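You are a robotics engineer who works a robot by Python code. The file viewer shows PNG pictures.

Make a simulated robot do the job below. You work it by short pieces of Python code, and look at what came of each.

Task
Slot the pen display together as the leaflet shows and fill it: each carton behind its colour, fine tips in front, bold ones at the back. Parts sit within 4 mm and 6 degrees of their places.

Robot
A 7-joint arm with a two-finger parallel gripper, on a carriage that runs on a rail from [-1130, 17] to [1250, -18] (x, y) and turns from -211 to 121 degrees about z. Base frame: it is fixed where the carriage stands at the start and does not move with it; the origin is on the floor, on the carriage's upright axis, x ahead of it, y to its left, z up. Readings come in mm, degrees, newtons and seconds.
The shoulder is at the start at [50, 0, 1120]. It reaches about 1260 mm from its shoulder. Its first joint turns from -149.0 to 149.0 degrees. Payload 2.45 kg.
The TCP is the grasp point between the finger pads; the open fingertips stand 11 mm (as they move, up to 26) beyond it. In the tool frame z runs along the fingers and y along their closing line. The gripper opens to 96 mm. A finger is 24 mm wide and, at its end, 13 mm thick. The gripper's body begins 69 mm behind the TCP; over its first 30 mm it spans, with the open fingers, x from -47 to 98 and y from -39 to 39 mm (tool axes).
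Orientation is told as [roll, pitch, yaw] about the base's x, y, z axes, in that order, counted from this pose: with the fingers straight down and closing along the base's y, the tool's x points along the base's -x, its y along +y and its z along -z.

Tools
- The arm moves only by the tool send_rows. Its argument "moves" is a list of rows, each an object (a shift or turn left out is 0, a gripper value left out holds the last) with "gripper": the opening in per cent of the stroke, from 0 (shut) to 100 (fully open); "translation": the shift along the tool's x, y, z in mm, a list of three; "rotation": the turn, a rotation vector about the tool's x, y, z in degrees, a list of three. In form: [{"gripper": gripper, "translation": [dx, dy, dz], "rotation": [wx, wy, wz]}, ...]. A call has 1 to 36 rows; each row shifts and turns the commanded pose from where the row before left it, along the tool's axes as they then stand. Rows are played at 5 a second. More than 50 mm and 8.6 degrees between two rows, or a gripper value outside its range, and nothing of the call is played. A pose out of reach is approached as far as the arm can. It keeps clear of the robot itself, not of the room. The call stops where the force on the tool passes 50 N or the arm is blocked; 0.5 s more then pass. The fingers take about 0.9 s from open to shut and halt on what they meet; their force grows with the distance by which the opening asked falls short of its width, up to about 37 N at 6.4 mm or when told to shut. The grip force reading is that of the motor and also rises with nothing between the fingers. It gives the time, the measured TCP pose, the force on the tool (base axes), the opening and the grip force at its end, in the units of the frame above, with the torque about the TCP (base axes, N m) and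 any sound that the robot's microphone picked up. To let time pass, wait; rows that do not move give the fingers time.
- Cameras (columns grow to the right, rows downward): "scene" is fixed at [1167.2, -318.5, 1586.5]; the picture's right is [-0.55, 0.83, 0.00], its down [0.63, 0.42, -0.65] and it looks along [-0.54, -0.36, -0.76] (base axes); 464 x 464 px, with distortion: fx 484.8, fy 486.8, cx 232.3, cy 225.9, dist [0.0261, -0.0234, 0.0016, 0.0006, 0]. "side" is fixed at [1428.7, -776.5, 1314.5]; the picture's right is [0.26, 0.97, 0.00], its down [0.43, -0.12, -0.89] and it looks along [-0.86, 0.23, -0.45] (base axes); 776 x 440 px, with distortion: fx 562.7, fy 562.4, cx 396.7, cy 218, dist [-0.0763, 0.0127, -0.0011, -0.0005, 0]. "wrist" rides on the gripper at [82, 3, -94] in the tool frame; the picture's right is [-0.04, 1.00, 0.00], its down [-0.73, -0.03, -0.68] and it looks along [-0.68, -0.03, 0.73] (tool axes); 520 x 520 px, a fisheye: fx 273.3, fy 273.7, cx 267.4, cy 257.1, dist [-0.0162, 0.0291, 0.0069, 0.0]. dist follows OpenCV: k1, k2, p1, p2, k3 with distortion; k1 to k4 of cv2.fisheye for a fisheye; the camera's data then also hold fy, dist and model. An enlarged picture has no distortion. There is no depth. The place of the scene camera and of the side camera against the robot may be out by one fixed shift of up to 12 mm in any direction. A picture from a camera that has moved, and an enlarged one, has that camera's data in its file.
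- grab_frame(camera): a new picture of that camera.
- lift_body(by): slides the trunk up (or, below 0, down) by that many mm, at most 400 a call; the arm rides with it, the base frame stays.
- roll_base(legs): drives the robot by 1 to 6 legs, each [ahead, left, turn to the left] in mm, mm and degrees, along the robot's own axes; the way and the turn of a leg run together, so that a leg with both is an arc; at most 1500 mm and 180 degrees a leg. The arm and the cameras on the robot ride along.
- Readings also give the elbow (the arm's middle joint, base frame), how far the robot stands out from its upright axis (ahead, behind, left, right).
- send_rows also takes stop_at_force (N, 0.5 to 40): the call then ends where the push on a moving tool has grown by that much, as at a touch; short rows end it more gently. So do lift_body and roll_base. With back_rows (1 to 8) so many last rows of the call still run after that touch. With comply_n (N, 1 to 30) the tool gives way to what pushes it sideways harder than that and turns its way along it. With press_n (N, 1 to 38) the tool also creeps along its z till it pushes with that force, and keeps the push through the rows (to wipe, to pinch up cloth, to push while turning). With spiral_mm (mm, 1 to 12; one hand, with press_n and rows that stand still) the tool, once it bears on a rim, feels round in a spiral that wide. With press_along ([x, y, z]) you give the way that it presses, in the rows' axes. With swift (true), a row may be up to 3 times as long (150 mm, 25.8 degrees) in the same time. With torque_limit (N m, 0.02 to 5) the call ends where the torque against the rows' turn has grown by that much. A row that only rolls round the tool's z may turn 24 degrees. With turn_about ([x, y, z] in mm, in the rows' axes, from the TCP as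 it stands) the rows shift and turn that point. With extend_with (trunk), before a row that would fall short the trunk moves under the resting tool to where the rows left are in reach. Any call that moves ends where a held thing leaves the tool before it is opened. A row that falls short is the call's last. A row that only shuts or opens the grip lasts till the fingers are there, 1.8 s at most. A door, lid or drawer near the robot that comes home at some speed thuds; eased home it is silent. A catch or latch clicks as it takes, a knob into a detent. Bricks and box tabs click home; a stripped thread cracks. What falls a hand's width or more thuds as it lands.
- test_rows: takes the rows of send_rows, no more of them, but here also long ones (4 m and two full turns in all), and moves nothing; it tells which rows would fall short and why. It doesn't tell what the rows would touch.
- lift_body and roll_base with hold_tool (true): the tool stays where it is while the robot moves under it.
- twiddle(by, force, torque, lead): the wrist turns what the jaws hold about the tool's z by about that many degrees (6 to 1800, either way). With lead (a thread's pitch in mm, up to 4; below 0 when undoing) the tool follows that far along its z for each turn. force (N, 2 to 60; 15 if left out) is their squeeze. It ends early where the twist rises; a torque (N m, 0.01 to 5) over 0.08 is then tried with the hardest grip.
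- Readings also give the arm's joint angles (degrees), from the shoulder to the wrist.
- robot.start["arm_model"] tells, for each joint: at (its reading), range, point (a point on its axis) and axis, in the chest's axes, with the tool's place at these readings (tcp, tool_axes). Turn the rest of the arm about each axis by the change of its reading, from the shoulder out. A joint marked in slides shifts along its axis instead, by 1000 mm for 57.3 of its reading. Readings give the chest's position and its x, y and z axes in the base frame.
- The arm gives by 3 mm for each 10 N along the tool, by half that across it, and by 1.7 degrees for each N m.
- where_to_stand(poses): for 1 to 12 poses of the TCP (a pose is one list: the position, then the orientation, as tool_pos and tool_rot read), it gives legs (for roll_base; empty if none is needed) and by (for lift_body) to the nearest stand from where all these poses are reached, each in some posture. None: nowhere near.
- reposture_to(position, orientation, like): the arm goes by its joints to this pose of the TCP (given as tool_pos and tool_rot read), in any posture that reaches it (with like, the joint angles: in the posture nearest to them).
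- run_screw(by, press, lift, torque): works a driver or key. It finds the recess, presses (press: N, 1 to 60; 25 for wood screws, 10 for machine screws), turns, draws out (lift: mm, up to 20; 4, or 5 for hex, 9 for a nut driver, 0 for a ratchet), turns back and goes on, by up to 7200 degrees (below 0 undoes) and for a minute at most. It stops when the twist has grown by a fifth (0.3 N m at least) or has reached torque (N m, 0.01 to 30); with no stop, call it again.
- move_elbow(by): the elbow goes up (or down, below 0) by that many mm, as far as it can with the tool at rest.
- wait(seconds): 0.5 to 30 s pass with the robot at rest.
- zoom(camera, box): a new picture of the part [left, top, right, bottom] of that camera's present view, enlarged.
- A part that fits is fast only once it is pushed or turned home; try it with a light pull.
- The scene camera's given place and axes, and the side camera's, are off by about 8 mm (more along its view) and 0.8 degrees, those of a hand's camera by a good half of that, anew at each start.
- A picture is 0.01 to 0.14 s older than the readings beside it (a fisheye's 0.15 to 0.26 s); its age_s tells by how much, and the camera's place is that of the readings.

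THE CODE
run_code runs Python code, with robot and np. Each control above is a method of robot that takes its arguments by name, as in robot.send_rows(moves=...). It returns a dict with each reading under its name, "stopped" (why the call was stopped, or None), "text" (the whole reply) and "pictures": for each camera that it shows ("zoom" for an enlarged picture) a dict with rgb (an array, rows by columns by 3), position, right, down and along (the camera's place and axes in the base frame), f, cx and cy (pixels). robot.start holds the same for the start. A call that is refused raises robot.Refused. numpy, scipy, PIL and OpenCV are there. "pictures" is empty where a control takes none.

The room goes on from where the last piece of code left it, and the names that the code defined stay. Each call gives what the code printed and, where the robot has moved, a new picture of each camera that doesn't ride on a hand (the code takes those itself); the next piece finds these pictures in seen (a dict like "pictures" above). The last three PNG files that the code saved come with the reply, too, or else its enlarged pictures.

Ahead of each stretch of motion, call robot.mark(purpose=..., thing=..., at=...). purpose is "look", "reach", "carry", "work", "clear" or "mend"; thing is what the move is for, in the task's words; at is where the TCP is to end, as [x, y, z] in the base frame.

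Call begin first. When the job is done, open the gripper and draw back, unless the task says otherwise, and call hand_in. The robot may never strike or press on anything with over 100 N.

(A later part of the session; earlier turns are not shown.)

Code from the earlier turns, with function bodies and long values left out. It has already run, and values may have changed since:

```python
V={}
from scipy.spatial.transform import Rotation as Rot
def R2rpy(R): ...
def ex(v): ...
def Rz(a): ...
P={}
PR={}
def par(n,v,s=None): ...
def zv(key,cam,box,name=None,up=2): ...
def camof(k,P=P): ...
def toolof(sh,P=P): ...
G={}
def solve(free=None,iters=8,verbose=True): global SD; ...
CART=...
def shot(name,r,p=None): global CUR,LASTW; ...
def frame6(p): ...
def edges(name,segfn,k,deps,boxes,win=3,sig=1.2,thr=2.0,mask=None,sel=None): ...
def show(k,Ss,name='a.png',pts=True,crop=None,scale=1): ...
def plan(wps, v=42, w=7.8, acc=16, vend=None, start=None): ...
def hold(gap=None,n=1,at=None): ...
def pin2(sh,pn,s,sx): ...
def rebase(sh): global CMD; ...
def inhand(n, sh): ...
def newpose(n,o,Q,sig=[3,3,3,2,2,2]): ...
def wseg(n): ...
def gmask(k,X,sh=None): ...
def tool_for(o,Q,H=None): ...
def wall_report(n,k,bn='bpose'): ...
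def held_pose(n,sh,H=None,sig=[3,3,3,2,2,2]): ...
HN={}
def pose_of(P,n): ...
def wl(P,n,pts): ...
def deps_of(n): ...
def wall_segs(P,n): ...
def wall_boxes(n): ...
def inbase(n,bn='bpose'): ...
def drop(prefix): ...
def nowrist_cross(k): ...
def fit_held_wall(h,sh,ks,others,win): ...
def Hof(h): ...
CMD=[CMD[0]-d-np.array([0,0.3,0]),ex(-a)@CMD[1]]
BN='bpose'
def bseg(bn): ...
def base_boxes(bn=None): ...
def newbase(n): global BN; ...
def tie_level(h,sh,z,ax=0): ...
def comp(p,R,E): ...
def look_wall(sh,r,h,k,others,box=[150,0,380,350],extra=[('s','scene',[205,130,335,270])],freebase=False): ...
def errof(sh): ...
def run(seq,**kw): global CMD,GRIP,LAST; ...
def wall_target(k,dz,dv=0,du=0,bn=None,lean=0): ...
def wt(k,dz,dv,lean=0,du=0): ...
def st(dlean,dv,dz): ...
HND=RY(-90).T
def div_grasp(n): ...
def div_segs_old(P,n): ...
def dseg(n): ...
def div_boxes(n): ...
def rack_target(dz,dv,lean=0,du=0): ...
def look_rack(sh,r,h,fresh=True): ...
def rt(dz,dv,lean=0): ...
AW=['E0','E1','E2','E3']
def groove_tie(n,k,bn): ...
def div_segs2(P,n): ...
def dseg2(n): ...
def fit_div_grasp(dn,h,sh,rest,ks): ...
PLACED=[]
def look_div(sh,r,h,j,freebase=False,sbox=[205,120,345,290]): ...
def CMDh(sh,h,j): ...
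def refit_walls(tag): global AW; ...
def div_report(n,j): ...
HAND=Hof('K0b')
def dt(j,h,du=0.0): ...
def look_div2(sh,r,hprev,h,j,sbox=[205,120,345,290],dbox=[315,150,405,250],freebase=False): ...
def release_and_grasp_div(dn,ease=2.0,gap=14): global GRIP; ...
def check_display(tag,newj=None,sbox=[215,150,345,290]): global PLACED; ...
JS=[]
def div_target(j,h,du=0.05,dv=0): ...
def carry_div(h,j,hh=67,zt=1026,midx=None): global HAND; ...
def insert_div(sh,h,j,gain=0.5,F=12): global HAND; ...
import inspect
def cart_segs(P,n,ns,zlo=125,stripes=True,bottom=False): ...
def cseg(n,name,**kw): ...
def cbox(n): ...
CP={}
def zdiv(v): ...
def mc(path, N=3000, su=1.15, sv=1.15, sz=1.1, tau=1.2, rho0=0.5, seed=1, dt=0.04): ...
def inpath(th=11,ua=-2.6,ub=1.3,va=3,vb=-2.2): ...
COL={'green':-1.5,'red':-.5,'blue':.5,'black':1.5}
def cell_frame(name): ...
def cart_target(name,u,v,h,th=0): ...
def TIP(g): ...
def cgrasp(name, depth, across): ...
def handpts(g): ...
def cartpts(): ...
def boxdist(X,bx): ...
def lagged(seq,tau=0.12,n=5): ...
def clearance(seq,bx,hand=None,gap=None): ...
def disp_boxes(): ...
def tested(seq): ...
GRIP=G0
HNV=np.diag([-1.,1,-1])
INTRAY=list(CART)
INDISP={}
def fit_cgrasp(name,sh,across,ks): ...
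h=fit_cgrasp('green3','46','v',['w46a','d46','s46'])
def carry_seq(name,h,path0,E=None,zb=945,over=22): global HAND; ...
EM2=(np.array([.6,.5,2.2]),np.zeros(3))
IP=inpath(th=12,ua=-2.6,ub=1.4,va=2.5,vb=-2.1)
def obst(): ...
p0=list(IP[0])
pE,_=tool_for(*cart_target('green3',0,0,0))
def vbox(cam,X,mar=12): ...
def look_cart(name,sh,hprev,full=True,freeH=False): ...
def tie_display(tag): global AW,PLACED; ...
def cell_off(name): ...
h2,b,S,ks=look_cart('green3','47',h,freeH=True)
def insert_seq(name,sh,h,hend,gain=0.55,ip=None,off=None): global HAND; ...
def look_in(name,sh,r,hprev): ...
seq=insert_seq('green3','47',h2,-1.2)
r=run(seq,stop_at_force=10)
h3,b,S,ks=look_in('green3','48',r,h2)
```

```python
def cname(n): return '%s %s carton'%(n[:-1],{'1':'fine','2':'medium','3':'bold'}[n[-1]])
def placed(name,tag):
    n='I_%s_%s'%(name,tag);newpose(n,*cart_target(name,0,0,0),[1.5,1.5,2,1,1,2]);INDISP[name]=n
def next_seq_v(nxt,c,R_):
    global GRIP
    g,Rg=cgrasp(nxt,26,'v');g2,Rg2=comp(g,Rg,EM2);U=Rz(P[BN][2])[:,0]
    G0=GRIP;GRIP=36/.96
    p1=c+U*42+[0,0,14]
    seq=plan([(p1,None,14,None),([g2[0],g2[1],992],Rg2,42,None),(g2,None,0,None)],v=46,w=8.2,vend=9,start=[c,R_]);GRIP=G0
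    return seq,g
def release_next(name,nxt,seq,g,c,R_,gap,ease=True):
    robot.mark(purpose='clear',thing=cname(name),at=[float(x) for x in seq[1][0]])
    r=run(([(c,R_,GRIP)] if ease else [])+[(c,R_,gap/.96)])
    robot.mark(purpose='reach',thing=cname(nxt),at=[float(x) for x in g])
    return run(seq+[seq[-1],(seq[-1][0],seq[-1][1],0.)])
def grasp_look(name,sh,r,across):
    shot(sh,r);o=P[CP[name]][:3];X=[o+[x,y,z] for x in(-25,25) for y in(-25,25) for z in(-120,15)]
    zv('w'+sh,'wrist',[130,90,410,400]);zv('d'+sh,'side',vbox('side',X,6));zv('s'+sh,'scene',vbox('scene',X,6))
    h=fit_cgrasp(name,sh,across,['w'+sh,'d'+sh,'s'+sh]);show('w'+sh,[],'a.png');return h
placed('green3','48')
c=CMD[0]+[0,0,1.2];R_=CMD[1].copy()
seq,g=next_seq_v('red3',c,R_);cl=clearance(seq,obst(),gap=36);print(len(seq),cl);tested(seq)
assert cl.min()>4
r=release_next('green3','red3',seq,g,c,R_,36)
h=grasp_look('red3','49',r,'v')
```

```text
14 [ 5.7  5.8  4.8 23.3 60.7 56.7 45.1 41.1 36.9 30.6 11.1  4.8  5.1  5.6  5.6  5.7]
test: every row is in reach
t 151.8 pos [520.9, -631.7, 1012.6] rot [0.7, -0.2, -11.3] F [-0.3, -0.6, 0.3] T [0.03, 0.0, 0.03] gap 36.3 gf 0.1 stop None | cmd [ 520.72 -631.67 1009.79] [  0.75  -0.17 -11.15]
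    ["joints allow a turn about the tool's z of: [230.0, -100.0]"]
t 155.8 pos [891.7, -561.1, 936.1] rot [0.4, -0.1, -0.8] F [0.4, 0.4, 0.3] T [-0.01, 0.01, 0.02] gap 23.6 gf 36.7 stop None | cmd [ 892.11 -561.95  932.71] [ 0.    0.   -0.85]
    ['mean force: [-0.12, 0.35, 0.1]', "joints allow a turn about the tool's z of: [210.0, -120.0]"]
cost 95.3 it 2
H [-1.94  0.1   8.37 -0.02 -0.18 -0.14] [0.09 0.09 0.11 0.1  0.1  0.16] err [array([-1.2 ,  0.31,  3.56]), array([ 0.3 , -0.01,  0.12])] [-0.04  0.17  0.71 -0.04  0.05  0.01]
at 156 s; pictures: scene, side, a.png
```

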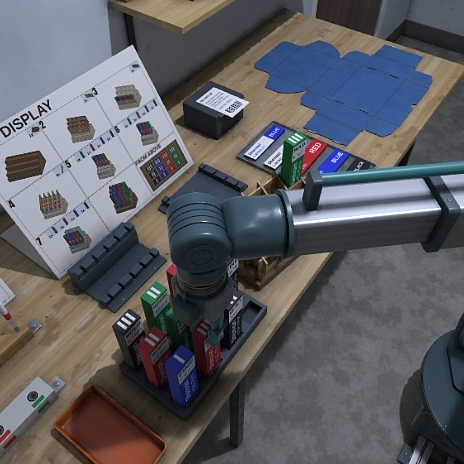

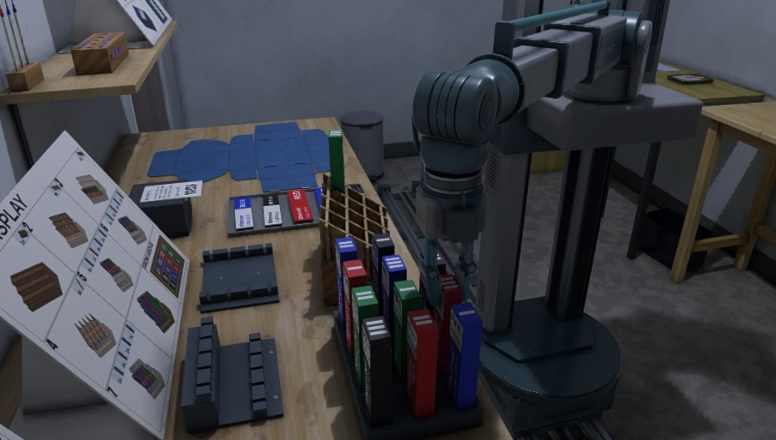

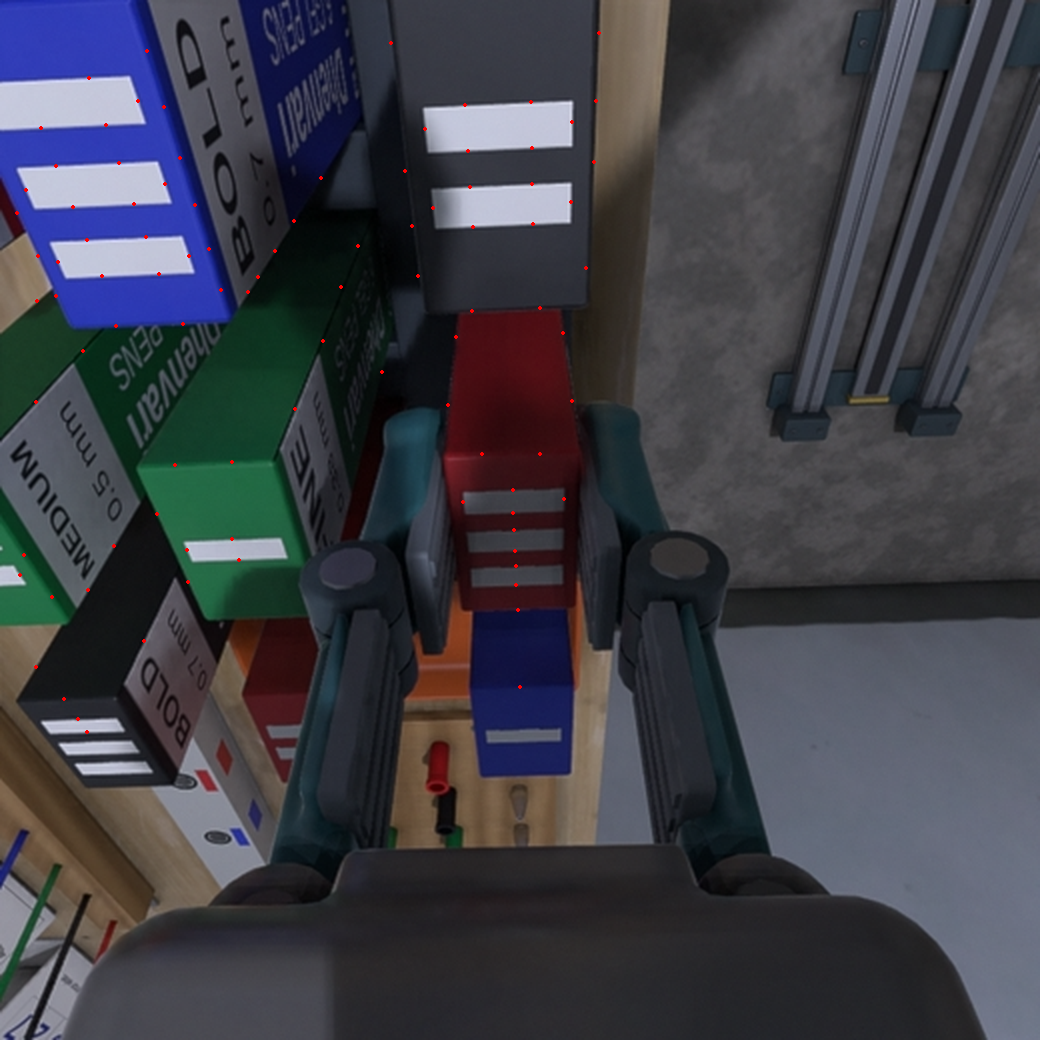

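```python
EM2=(np.array([.4,.6,3.0]),np.zeros(3))
def hover0(extra=3):
    u,v,hh,th=IP[0];return (u+extra*np.tan(np.radians(th)),v,hh+extra,th)
def do_carry(name,h,sh,seq=None,hend=0,gap=24,minc=10,**kw):
    seq=seq or carry_seq(name,h,hover0(),**kw);cl=clearance(seq,obst(),HAND,gap);print(len(seq),cl);tested(seq)
    assert cl[3:-5].min()>minc and cl.min()>1.5
    pE,_=tool_for(*cart_target(name,0,0,hend))
    robot.mark(purpose='carry',thing=cname(name),at=[float(x) for x in pE])
    r=run(seq+[seq[-1]]);shot(sh,r)
    h2,b,S,ks=look_cart(name,sh,h)
    for k,f in zip(ks[:2],'ab'): show(k,S,f+'.png')
    return h2
h2=do_carry('red3',h,'50',zb=950)
```

```text
15 [13.7 13.7 13.7 22.6 22.5 12.5 18.9 20.8 20.1 25.7 37.2 25.  10.1  6.   3.4  3.4  3.4]
test: every row is in reach
t 159.5 pos [593.1, -643.9, 1077.8] rot [0.3, 12.1, -10.5] F [0.1, 0.1, -1.5] T [-0.04, 0.02, -0.03] gap 23.6 gf 36.3 stop None | cmd [ 593.   -643.14 1074.38] [  0.05  12.18 -10.66]
    ["joints allow a turn about the tool's z of: [230.0, -110.0]"]
cost 106.5 it 2
bottom uvh [-1.53  1.07 69.02] rot [ 0.02 12.17  0.38] cell off [-0.1  -0.16] base [ 583.19 -658.51  -10.78  852.25]
H [-2.32  0.15  8.88 -0.37 -0.05  0.04] [0.15 0.07 0.18 0.06 0.09 0.17] err [array([ 0.55, -0.91,  2.76]), array([ 0.37, -0.03,  0.15])] [ 0.36 -0.08 -0.21  0.05 -0.02 -0.01] [ 18.63  11.81 150.07]
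at 159 s; pictures: scene, side, a.png, b.png
```

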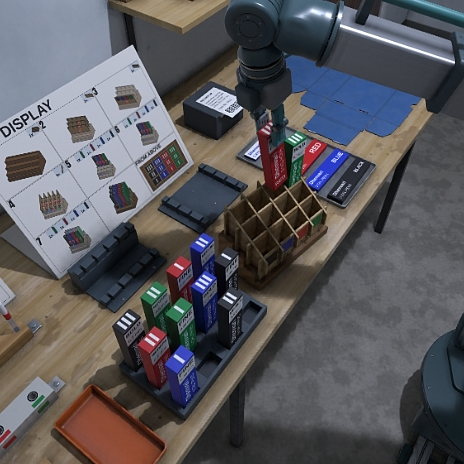

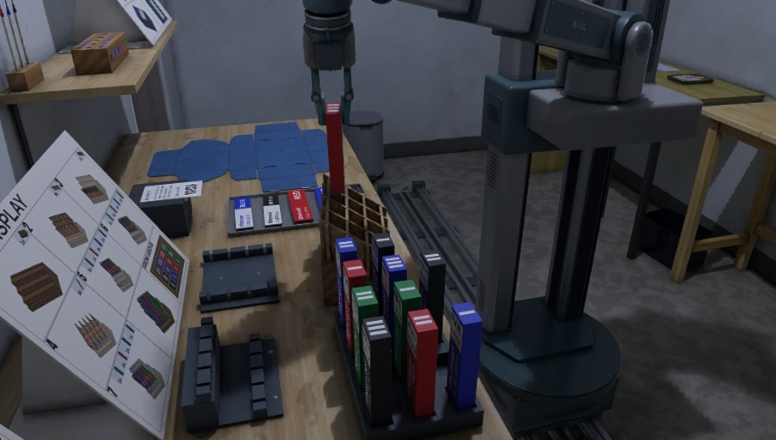

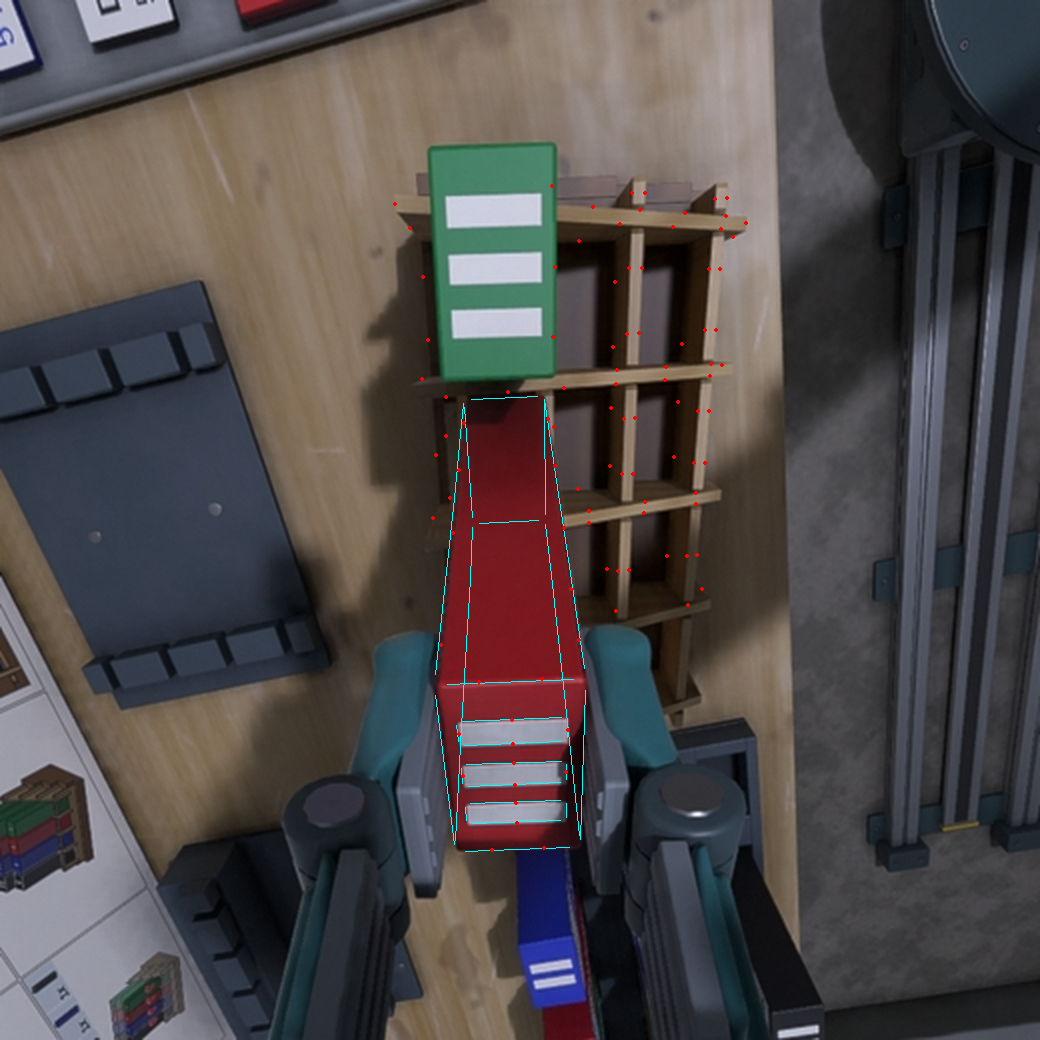

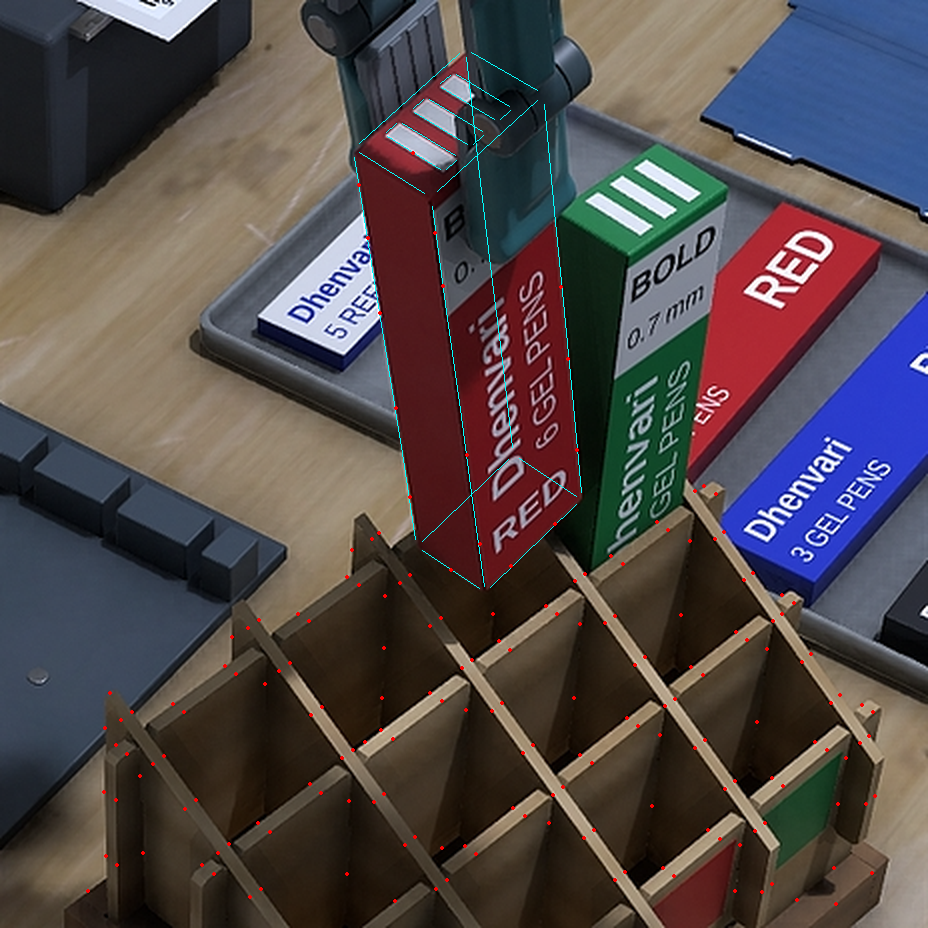

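```python
def do_insert(name,shprev,sh,h,hend=-1.0,F=10):
    seq=insert_seq(name,shprev,h,hend);tested(seq)
    r=run(seq,stop_at_force=F)
    h3,b,S,ks=look_in(name,sh,r,h);show(ks[1],S,'b.png',pts=False)
    return r,h3,b
r,h3,b=do_insert('red3','50','51',h2)
```

```text
test: every row is in reach
t 164.2 pos [562.1, -638.5, 1010.7] rot [0.3, 0.0, -11.0] F [-0.8, -0.4, 1.0] T [0.02, -0.03, 0.03] gap 23.6 gf 37.2 stop None | cmd [ 561.38 -639.39 1007.27] [  0.27   0.04 -10.86]
    ["joints allow a turn about the tool's z of: [230.0, -110.0]"]
cost 178.8 it 2
bottom uvh [1.16 1.45 0.2 ] rot [ 0.42 -0.42 -0.68] cell off [ 0.34 -0.01] base [ 583.51 -658.58  -10.73  852.25]
H [-1.92  0.27  8.5   0.14 -0.43 -0.4 ] [0.13 0.08 0.15 0.09 0.13 0.16] err [array([1.3 , 0.35, 3.74]), array([ 0.  , -0.02, -0.15])] [-0.79 -0.36  0.87 -0.02 -0.01 -0.03] [ 18.63  11.81 150.07]
at 164 s; pictures: scene, side, b.png
```

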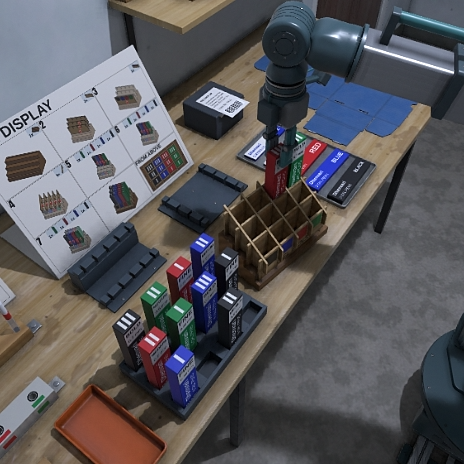

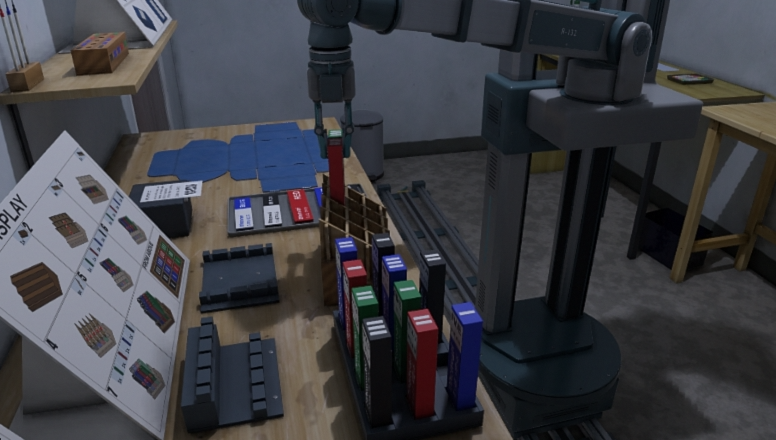

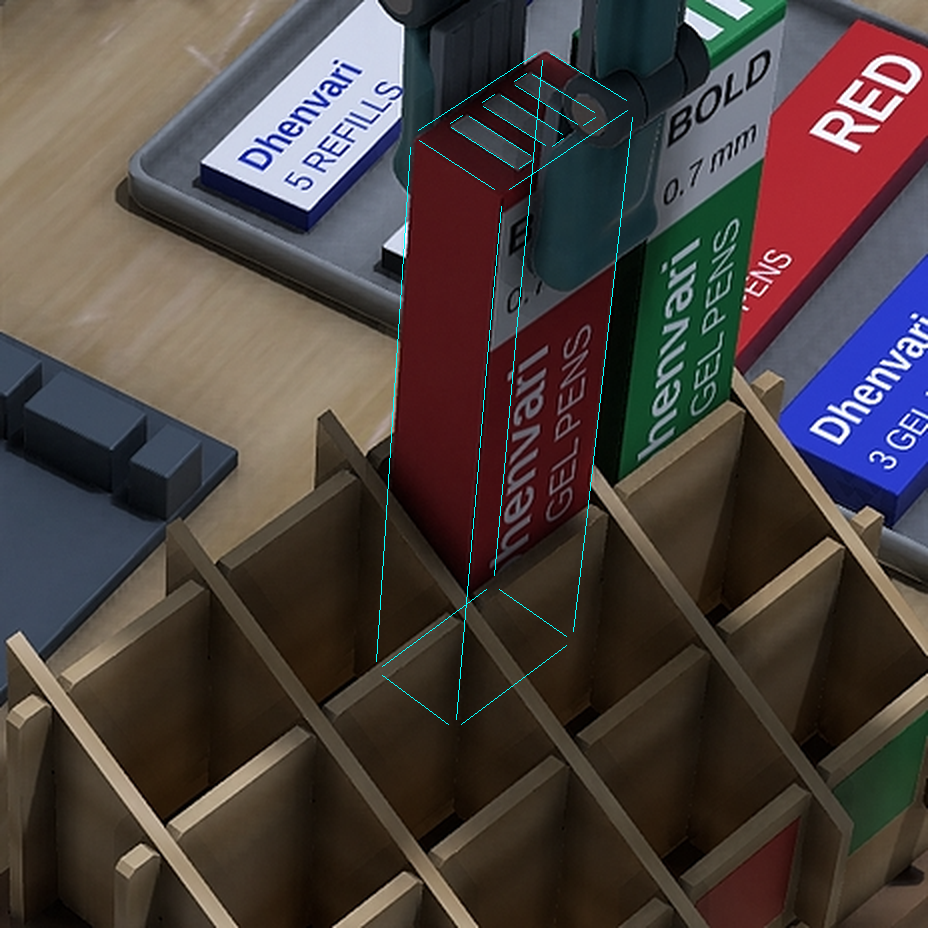

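```python
placed('red3','51')
c=CMD[0].copy();R_=CMD[1].copy()
seq,g=next_seq_v('blue3',c,R_);cl=clearance(seq,obst(),gap=36);print(len(seq),cl);tested(seq)
assert cl.min()>3.5
r=release_next('red3','blue3',seq,g,c,R_,36,ease=False)
h=grasp_look('blue3','52',r,'v')
```

```text
11 [ 5.7  5.7  5.1 25.5 48.1 40.2 33.2 13.1  5.   5.1  5.5  5.6  5.6]
test: every row is in reach
t 164.9 pos [562.0, -638.4, 1008.8] rot [0.3, 0.0, -10.9] F [-0.6, 0.7, 0.4] T [-0.02, 0.01, 0.03] gap 36.4 gf 0.0 stop None | cmd [ 561.38 -639.39 1007.27] [  0.27   0.04 -10.86]
    ['mean force: [-0.21, -0.11, 1.18]', "joints allow a turn about the tool's z of: [230.0, -110.0]"]
t 168.4 pos [831.0, -614.2, 935.3] rot [0.0, -0.2, -1.2] F [0.0, -0.4, 0.9] T [0.03, 0.01, 0.01] gap 23.6 gf 37.2 stop None | cmd [ 829.85 -613.05  931.91] [ 0.    0.   -0.85]
    ['mean force: [0.3, -0.04, 0.19]', "joints allow a turn about the tool's z of: [220.0, -120.0]"]
cost 65.8 it 2
H [ 1.72 -0.02  7.47  0.39 -0.56 -0.41] [0.07 0.08 0.09 0.1  0.12 0.15] err [array([ 1.52, -1.1 ,  3.39]), array([ 0.13, -0.06, -0.29])] [ 0.64 -0.14  0.82 -0.02  0.01 -0.05]
at 168 s; pictures: scene, side, a.png
```

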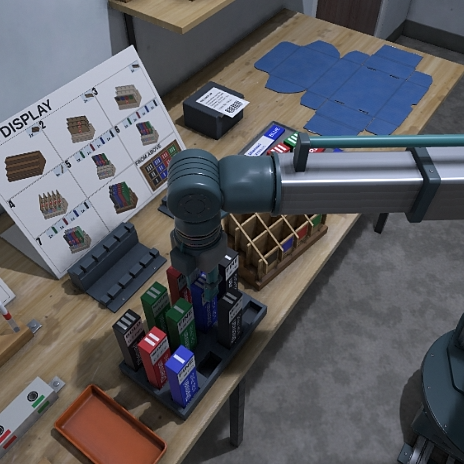

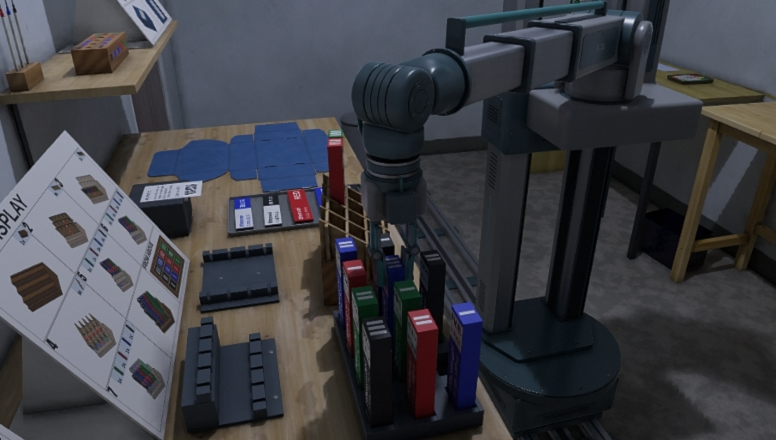

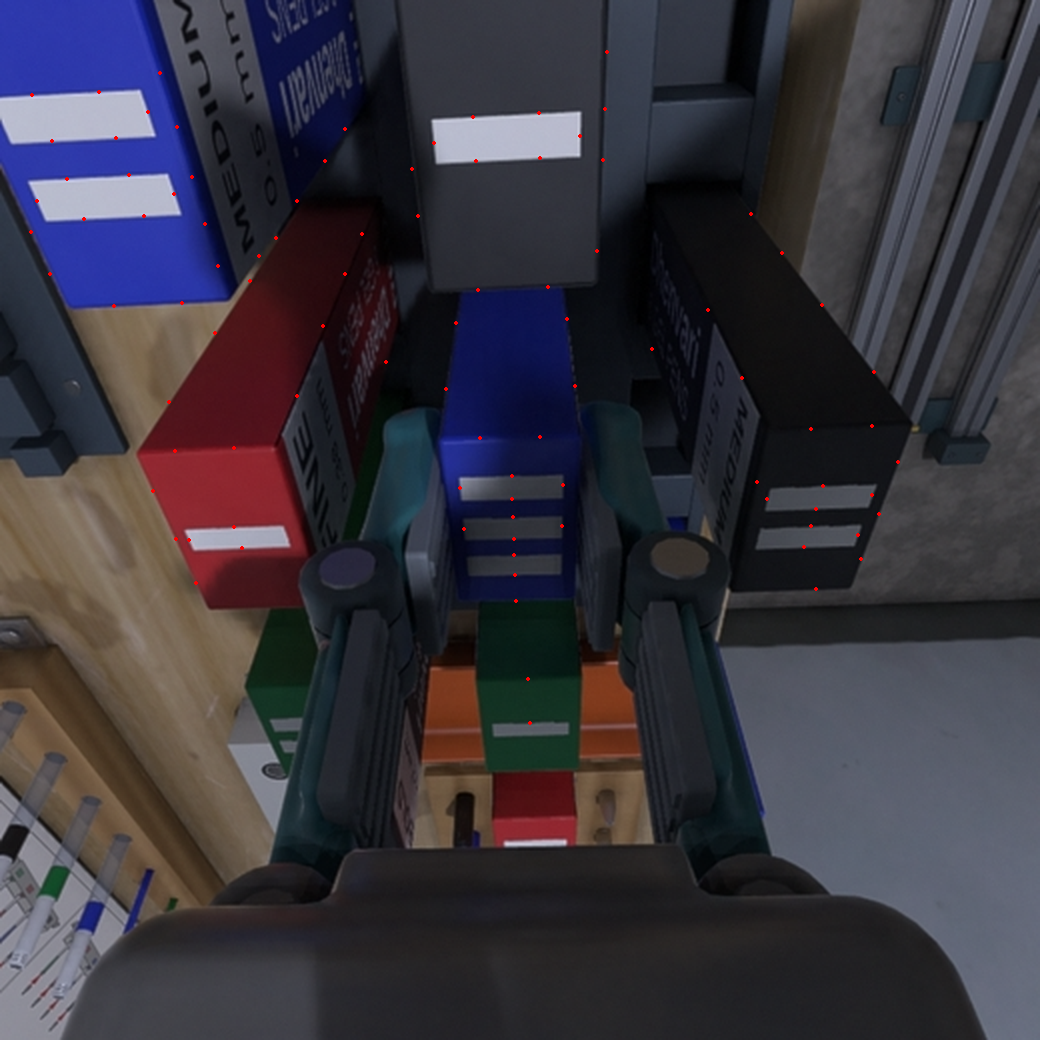

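```python
h2=do_carry('blue3',h,'53',zb=952)
```

```text
13 [13.6 13.6 13.6 22.9 22.2 10.7 18.1 22.1 32.  22.1  9.4  5.6  3.1  3.1  3.1]
test: every row is in reach
t 171.6 pos [641.3, -651.3, 1074.4] rot [-0.2, 12.5, -10.4] F [0.4, 0.2, -0.5] T [-0.06, 0.0, -0.01] gap 23.6 gf 37.0 stop None | cmd [ 640.25 -651.86 1072.7 ] [ -0.31  12.56 -10.32]
    ["joints allow a turn about the tool's z of: [220.0, -110.0]"]
cost 143.9 it 2
bottom uvh [-1.1   2.67 68.66] rot [ 0.47 12.61  0.58] cell off [ 0.21 -0.11] base [ 583.64 -658.56  -10.76  852.25]
H [ 1.68 -0.05  7.57  0.77  0.12  0.27] [0.14 0.07 0.17 0.06 0.08 0.16] err [array([ 2.73, -0.7 ,  1.69]), array([ 0.  , -0.08, -0.08])] [ 1.19 -0.35 -0.33 -0.06 -0.07  0.03] [ 18.63  11.81 150.07]
at 172 s; pictures: scene, side, a.png, b.png
```

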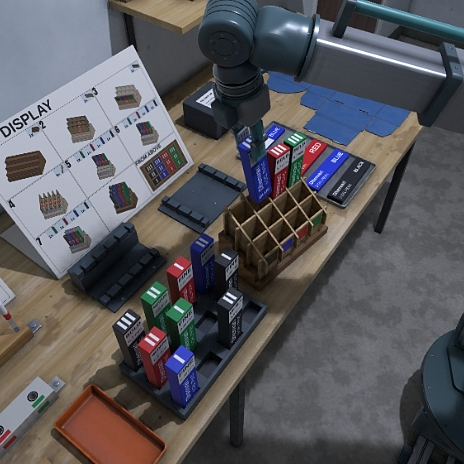

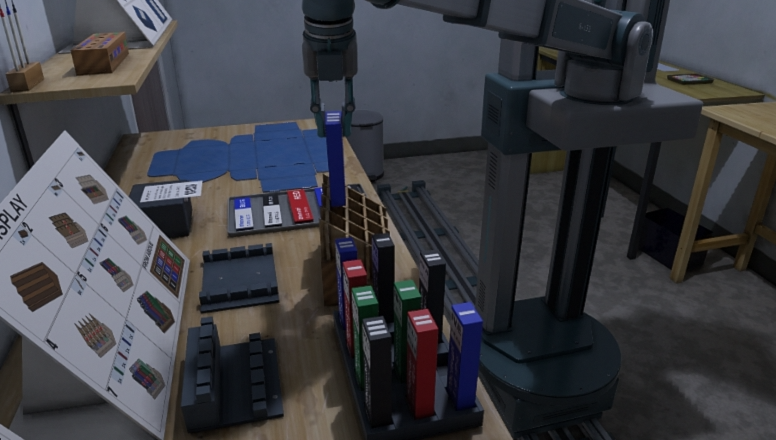

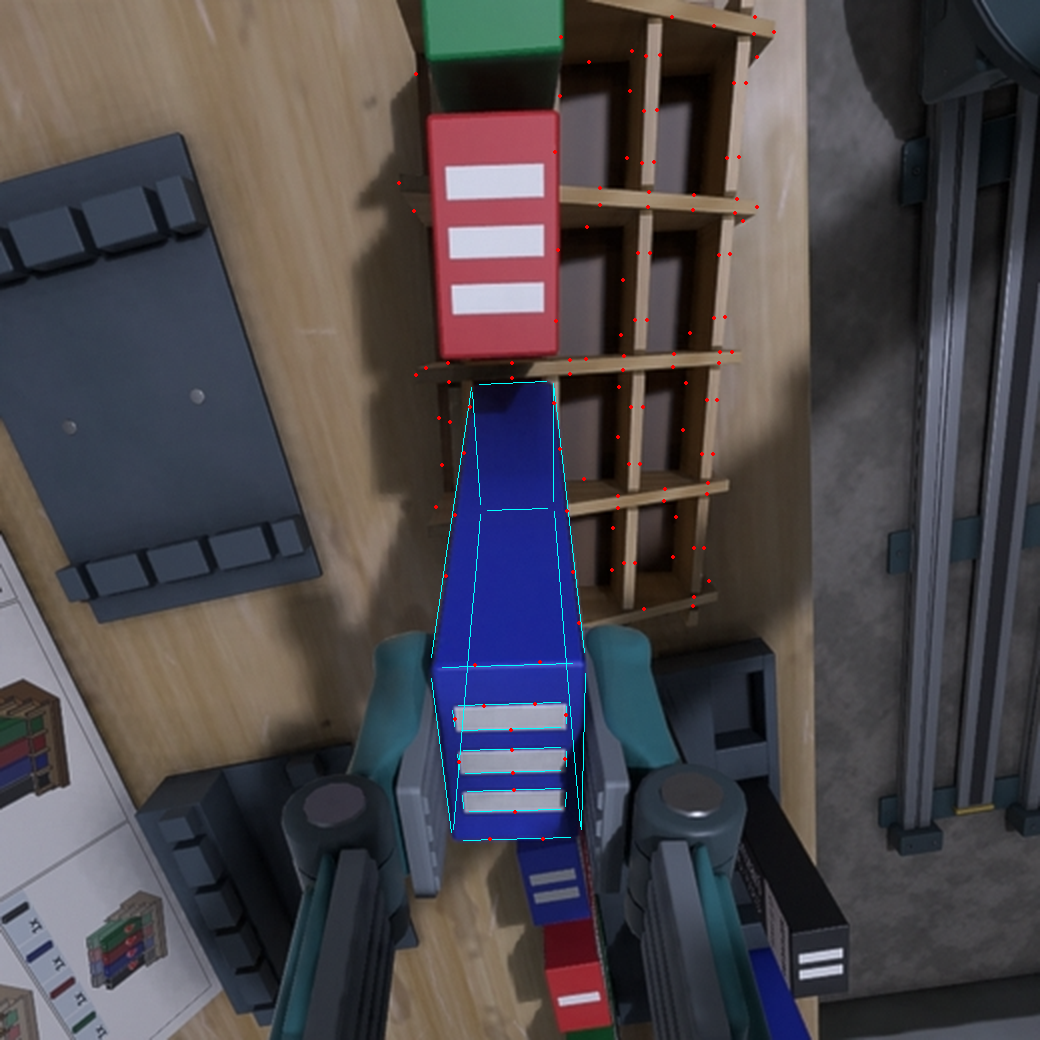

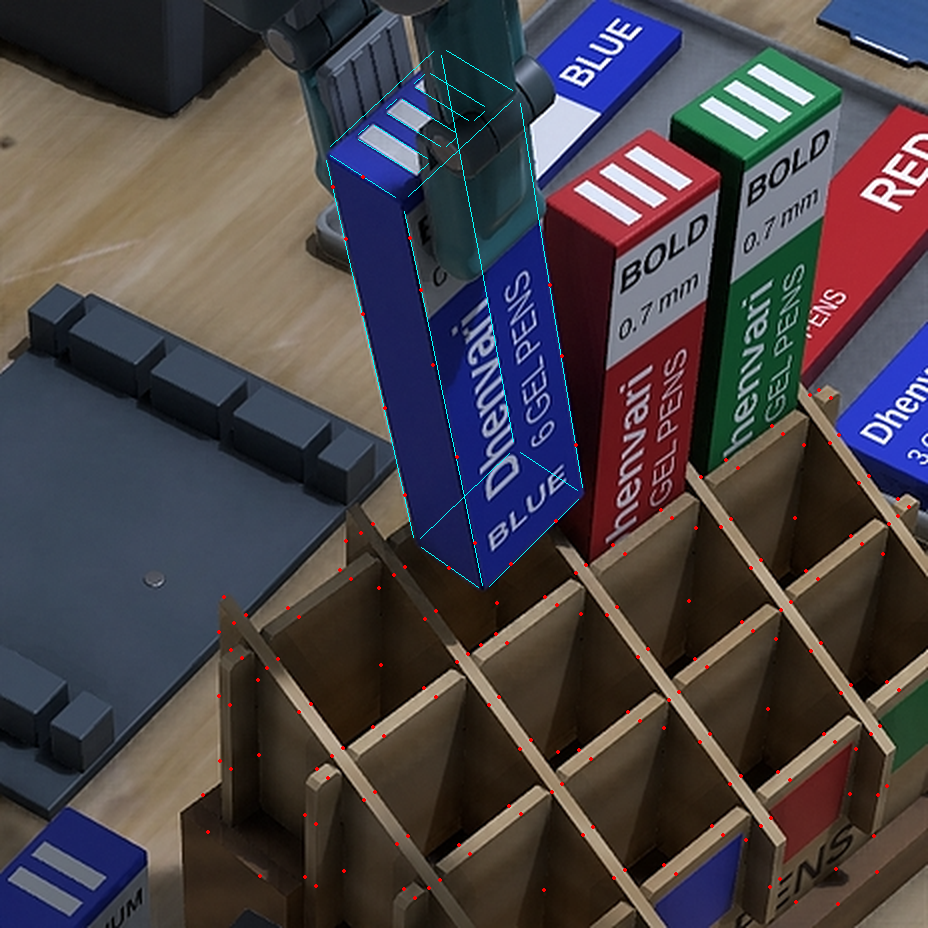

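```python
src=inspect.getsource(insert_seq).replace("off[1]*.5,hend","off[1]*.5-.6,hend");exec(src)
r,h3,b=do_insert('blue3','53','54',h2)
```

```text
test: every row is in reach
t 176.2 pos [610.2, -648.3, 1011.0] rot [-0.7, 0.0, -11.2] F [0.1, -0.1, 4.3] T [-0.01, 0.0, -0.04] gap 23.6 gf 36.8 stop None | cmd [ 608.93 -648.82 1006.26] [ -0.77  -0.1  -11.01]
    ["joints allow a turn about the tool's z of: [220.0, -110.0]"]
cost 138.2 it 2
bottom uvh [0.93 0.57 0.23] rot [ 0.36 -0.35 -0.47] cell off [-0.12 -0.4 ] base [ 583.44 -658.52  -10.8   852.25]
H [ 1.62 -0.09  7.64  1.09 -0.27 -0.18] [0.13 0.08 0.16 0.09 0.13 0.16] err [array([0.76, 0.63, 3.92]), array([ 0.04,  0.01, -0.08])] [-0.32  0.03  0.61 -0.    0.01 -0.01] [ 18.63  11.81 150.07]
at 176 s; pictures: scene, side, b.png
```

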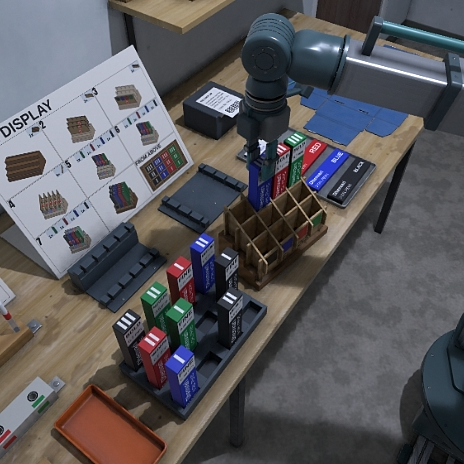

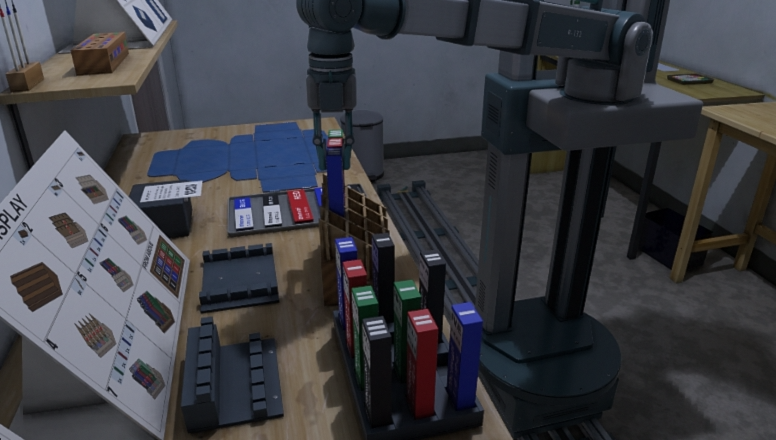

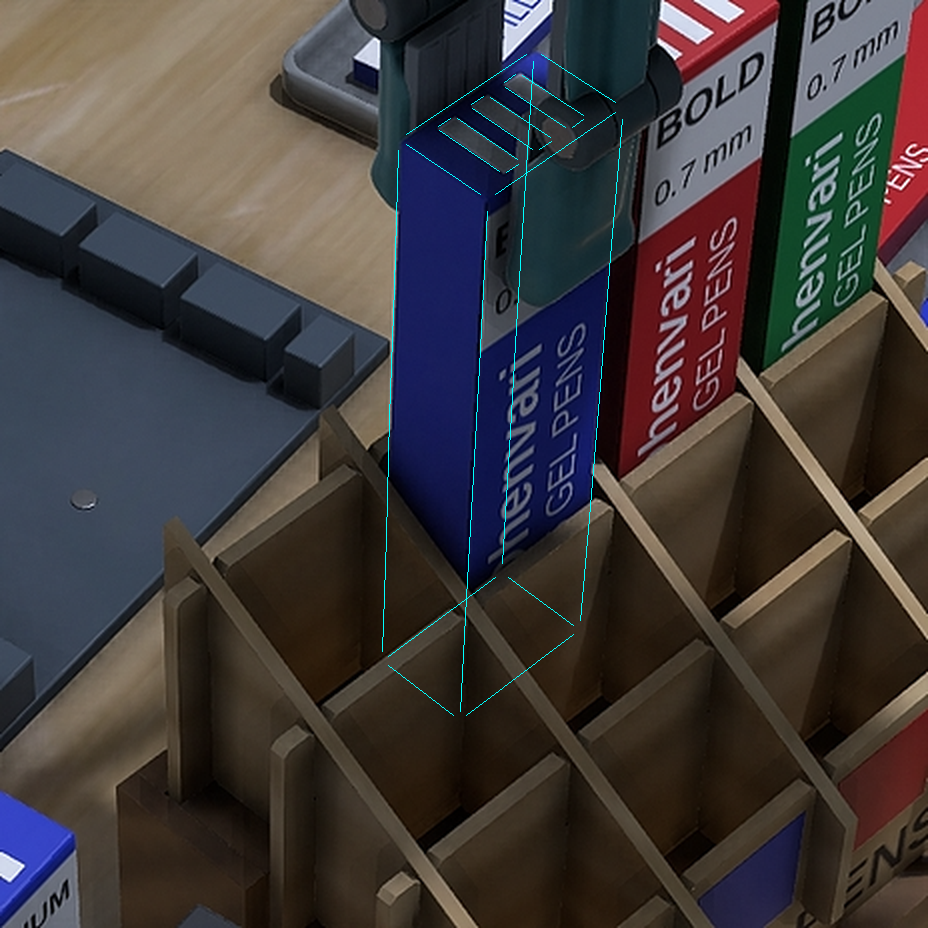

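```python
placed('blue3','54')
c=CMD[0]+[0,0,1.0];R_=CMD[1].copy()
seq,g=next_seq_v('black3',c,R_);cl=clearance(seq,obst(),gap=36);print(len(seq),cl);tested(seq)
assert cl.min()>3.5
r=release_next('blue3','black3',seq,g,c,R_,36,ease=False)
h=grasp_look('black3','55',r,'v')
```

```text
13 [ 4.8  4.8  5.1 27.2 50.1 46.6 42.3 37.8 31.8 11.6  5.6  5.6  5.6  5.6  5.6]
test: every row is in reach
t 177.4 pos [609.2, -646.3, 1010.9] rot [-0.6, 0.0, -11.1] F [-0.4, -0.1, 0.6] T [0.0, -0.01, 0.0] gap 35.6 gf 0.2 stop None | cmd [ 608.93 -648.82 1007.26] [ -0.77  -0.1  -11.01]
    ["joints allow a turn about the tool's z of: [220.0, -110.0]"]
t 181.0 pos [953.3, -667.0, 935.0] rot [0.1, -0.3, -1.2] F [-0.2, -0.5, 0.5] T [0.03, 0.0, 0.02] gap 23.6 gf 36.7 stop None | cmd [ 952.66 -667.03  931.91] [ 0.    0.   -0.85]
    ['mean force: [0.08, -0.13, 0.0]', "joints allow a turn about the tool's z of: [210.0, -120.0]"]
cost 93.0 it 2
H [-0.16  0.08  6.88  0.09 -0.06 -0.09] [0.09 0.09 0.11 0.09 0.09 0.16] err [array([ 0.17, -0.39,  2.76]), array([ 0.28, -0.25, -0.32])] [ 0.47 -0.58  0.79 -0.01  0.03  0.16]
at 181 s; pictures: scene, side, a.png
```

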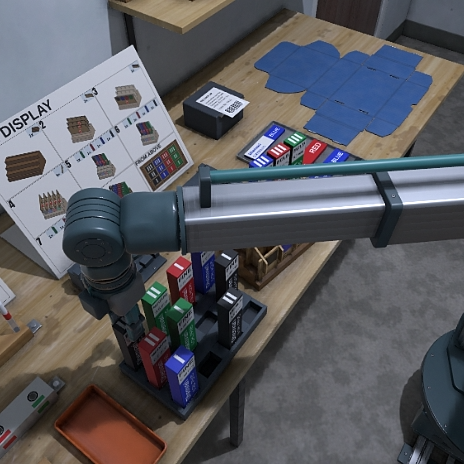

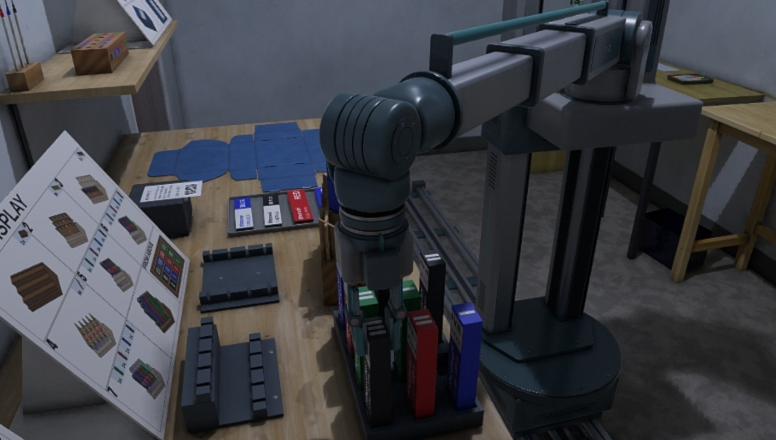

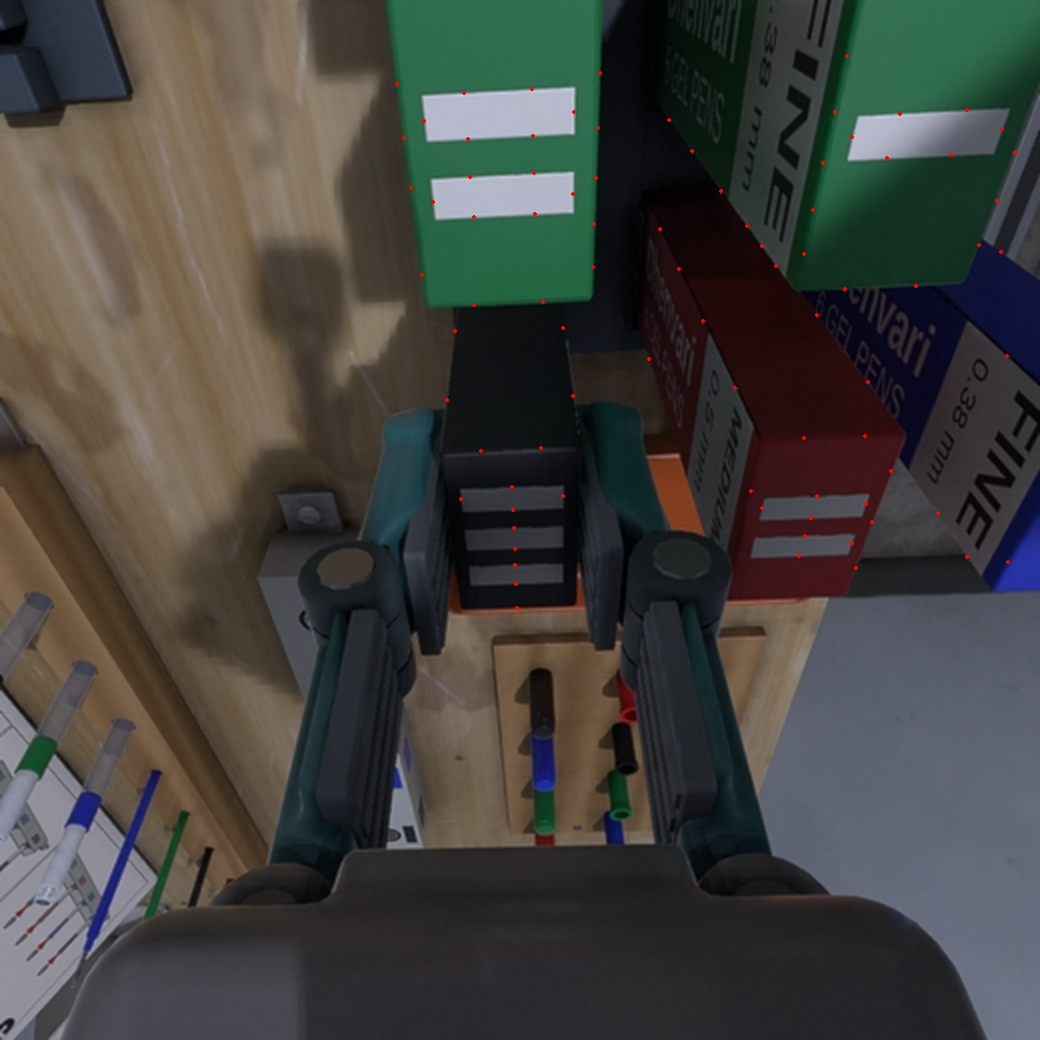

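```python
h2=do_carry('black3',h,'56',zb=953)
```

```text
15 [14.8 14.8 14.8 23.7 22.8 12.4 18.5 24.6 23.3 21.1 21.2 21.4  9.2  5.9  3.8  3.8  3.8]
test: every row is in reach
t 184.6 pos [683.3, -660.5, 1073.2] rot [0.0, 12.0, -10.7] F [0.2, -0.5, -0.3] T [0.0, 0.0, -0.01] gap 23.6 gf 36.5 stop None | cmd [ 681.86 -659.97 1072.55] [ -0.07  12.06 -10.71]
    ["joints allow a turn about the tool's z of: [220.0, -120.0]"]
cost 148.4 it 2
bottom uvh [-0.48  1.46 66.93] rot [ 0.26 12.11  0.2 ] cell off [-0.16 -0.36] base [ 583.63 -658.62  -10.77  852.25]
H [-0.48  0.1   7.32  0.16  0.12  0.23] [0.13 0.08 0.17 0.06 0.07 0.17] err [array([ 1.78, -1.38,  0.61]), array([ 0.12, -0.09, -0.09])] [-1.11  0.21  0.31 -0.02  0.04  0.03] [ 18.63  11.81 150.07]
at 185 s; pictures: scene, side, a.png, b.png
```

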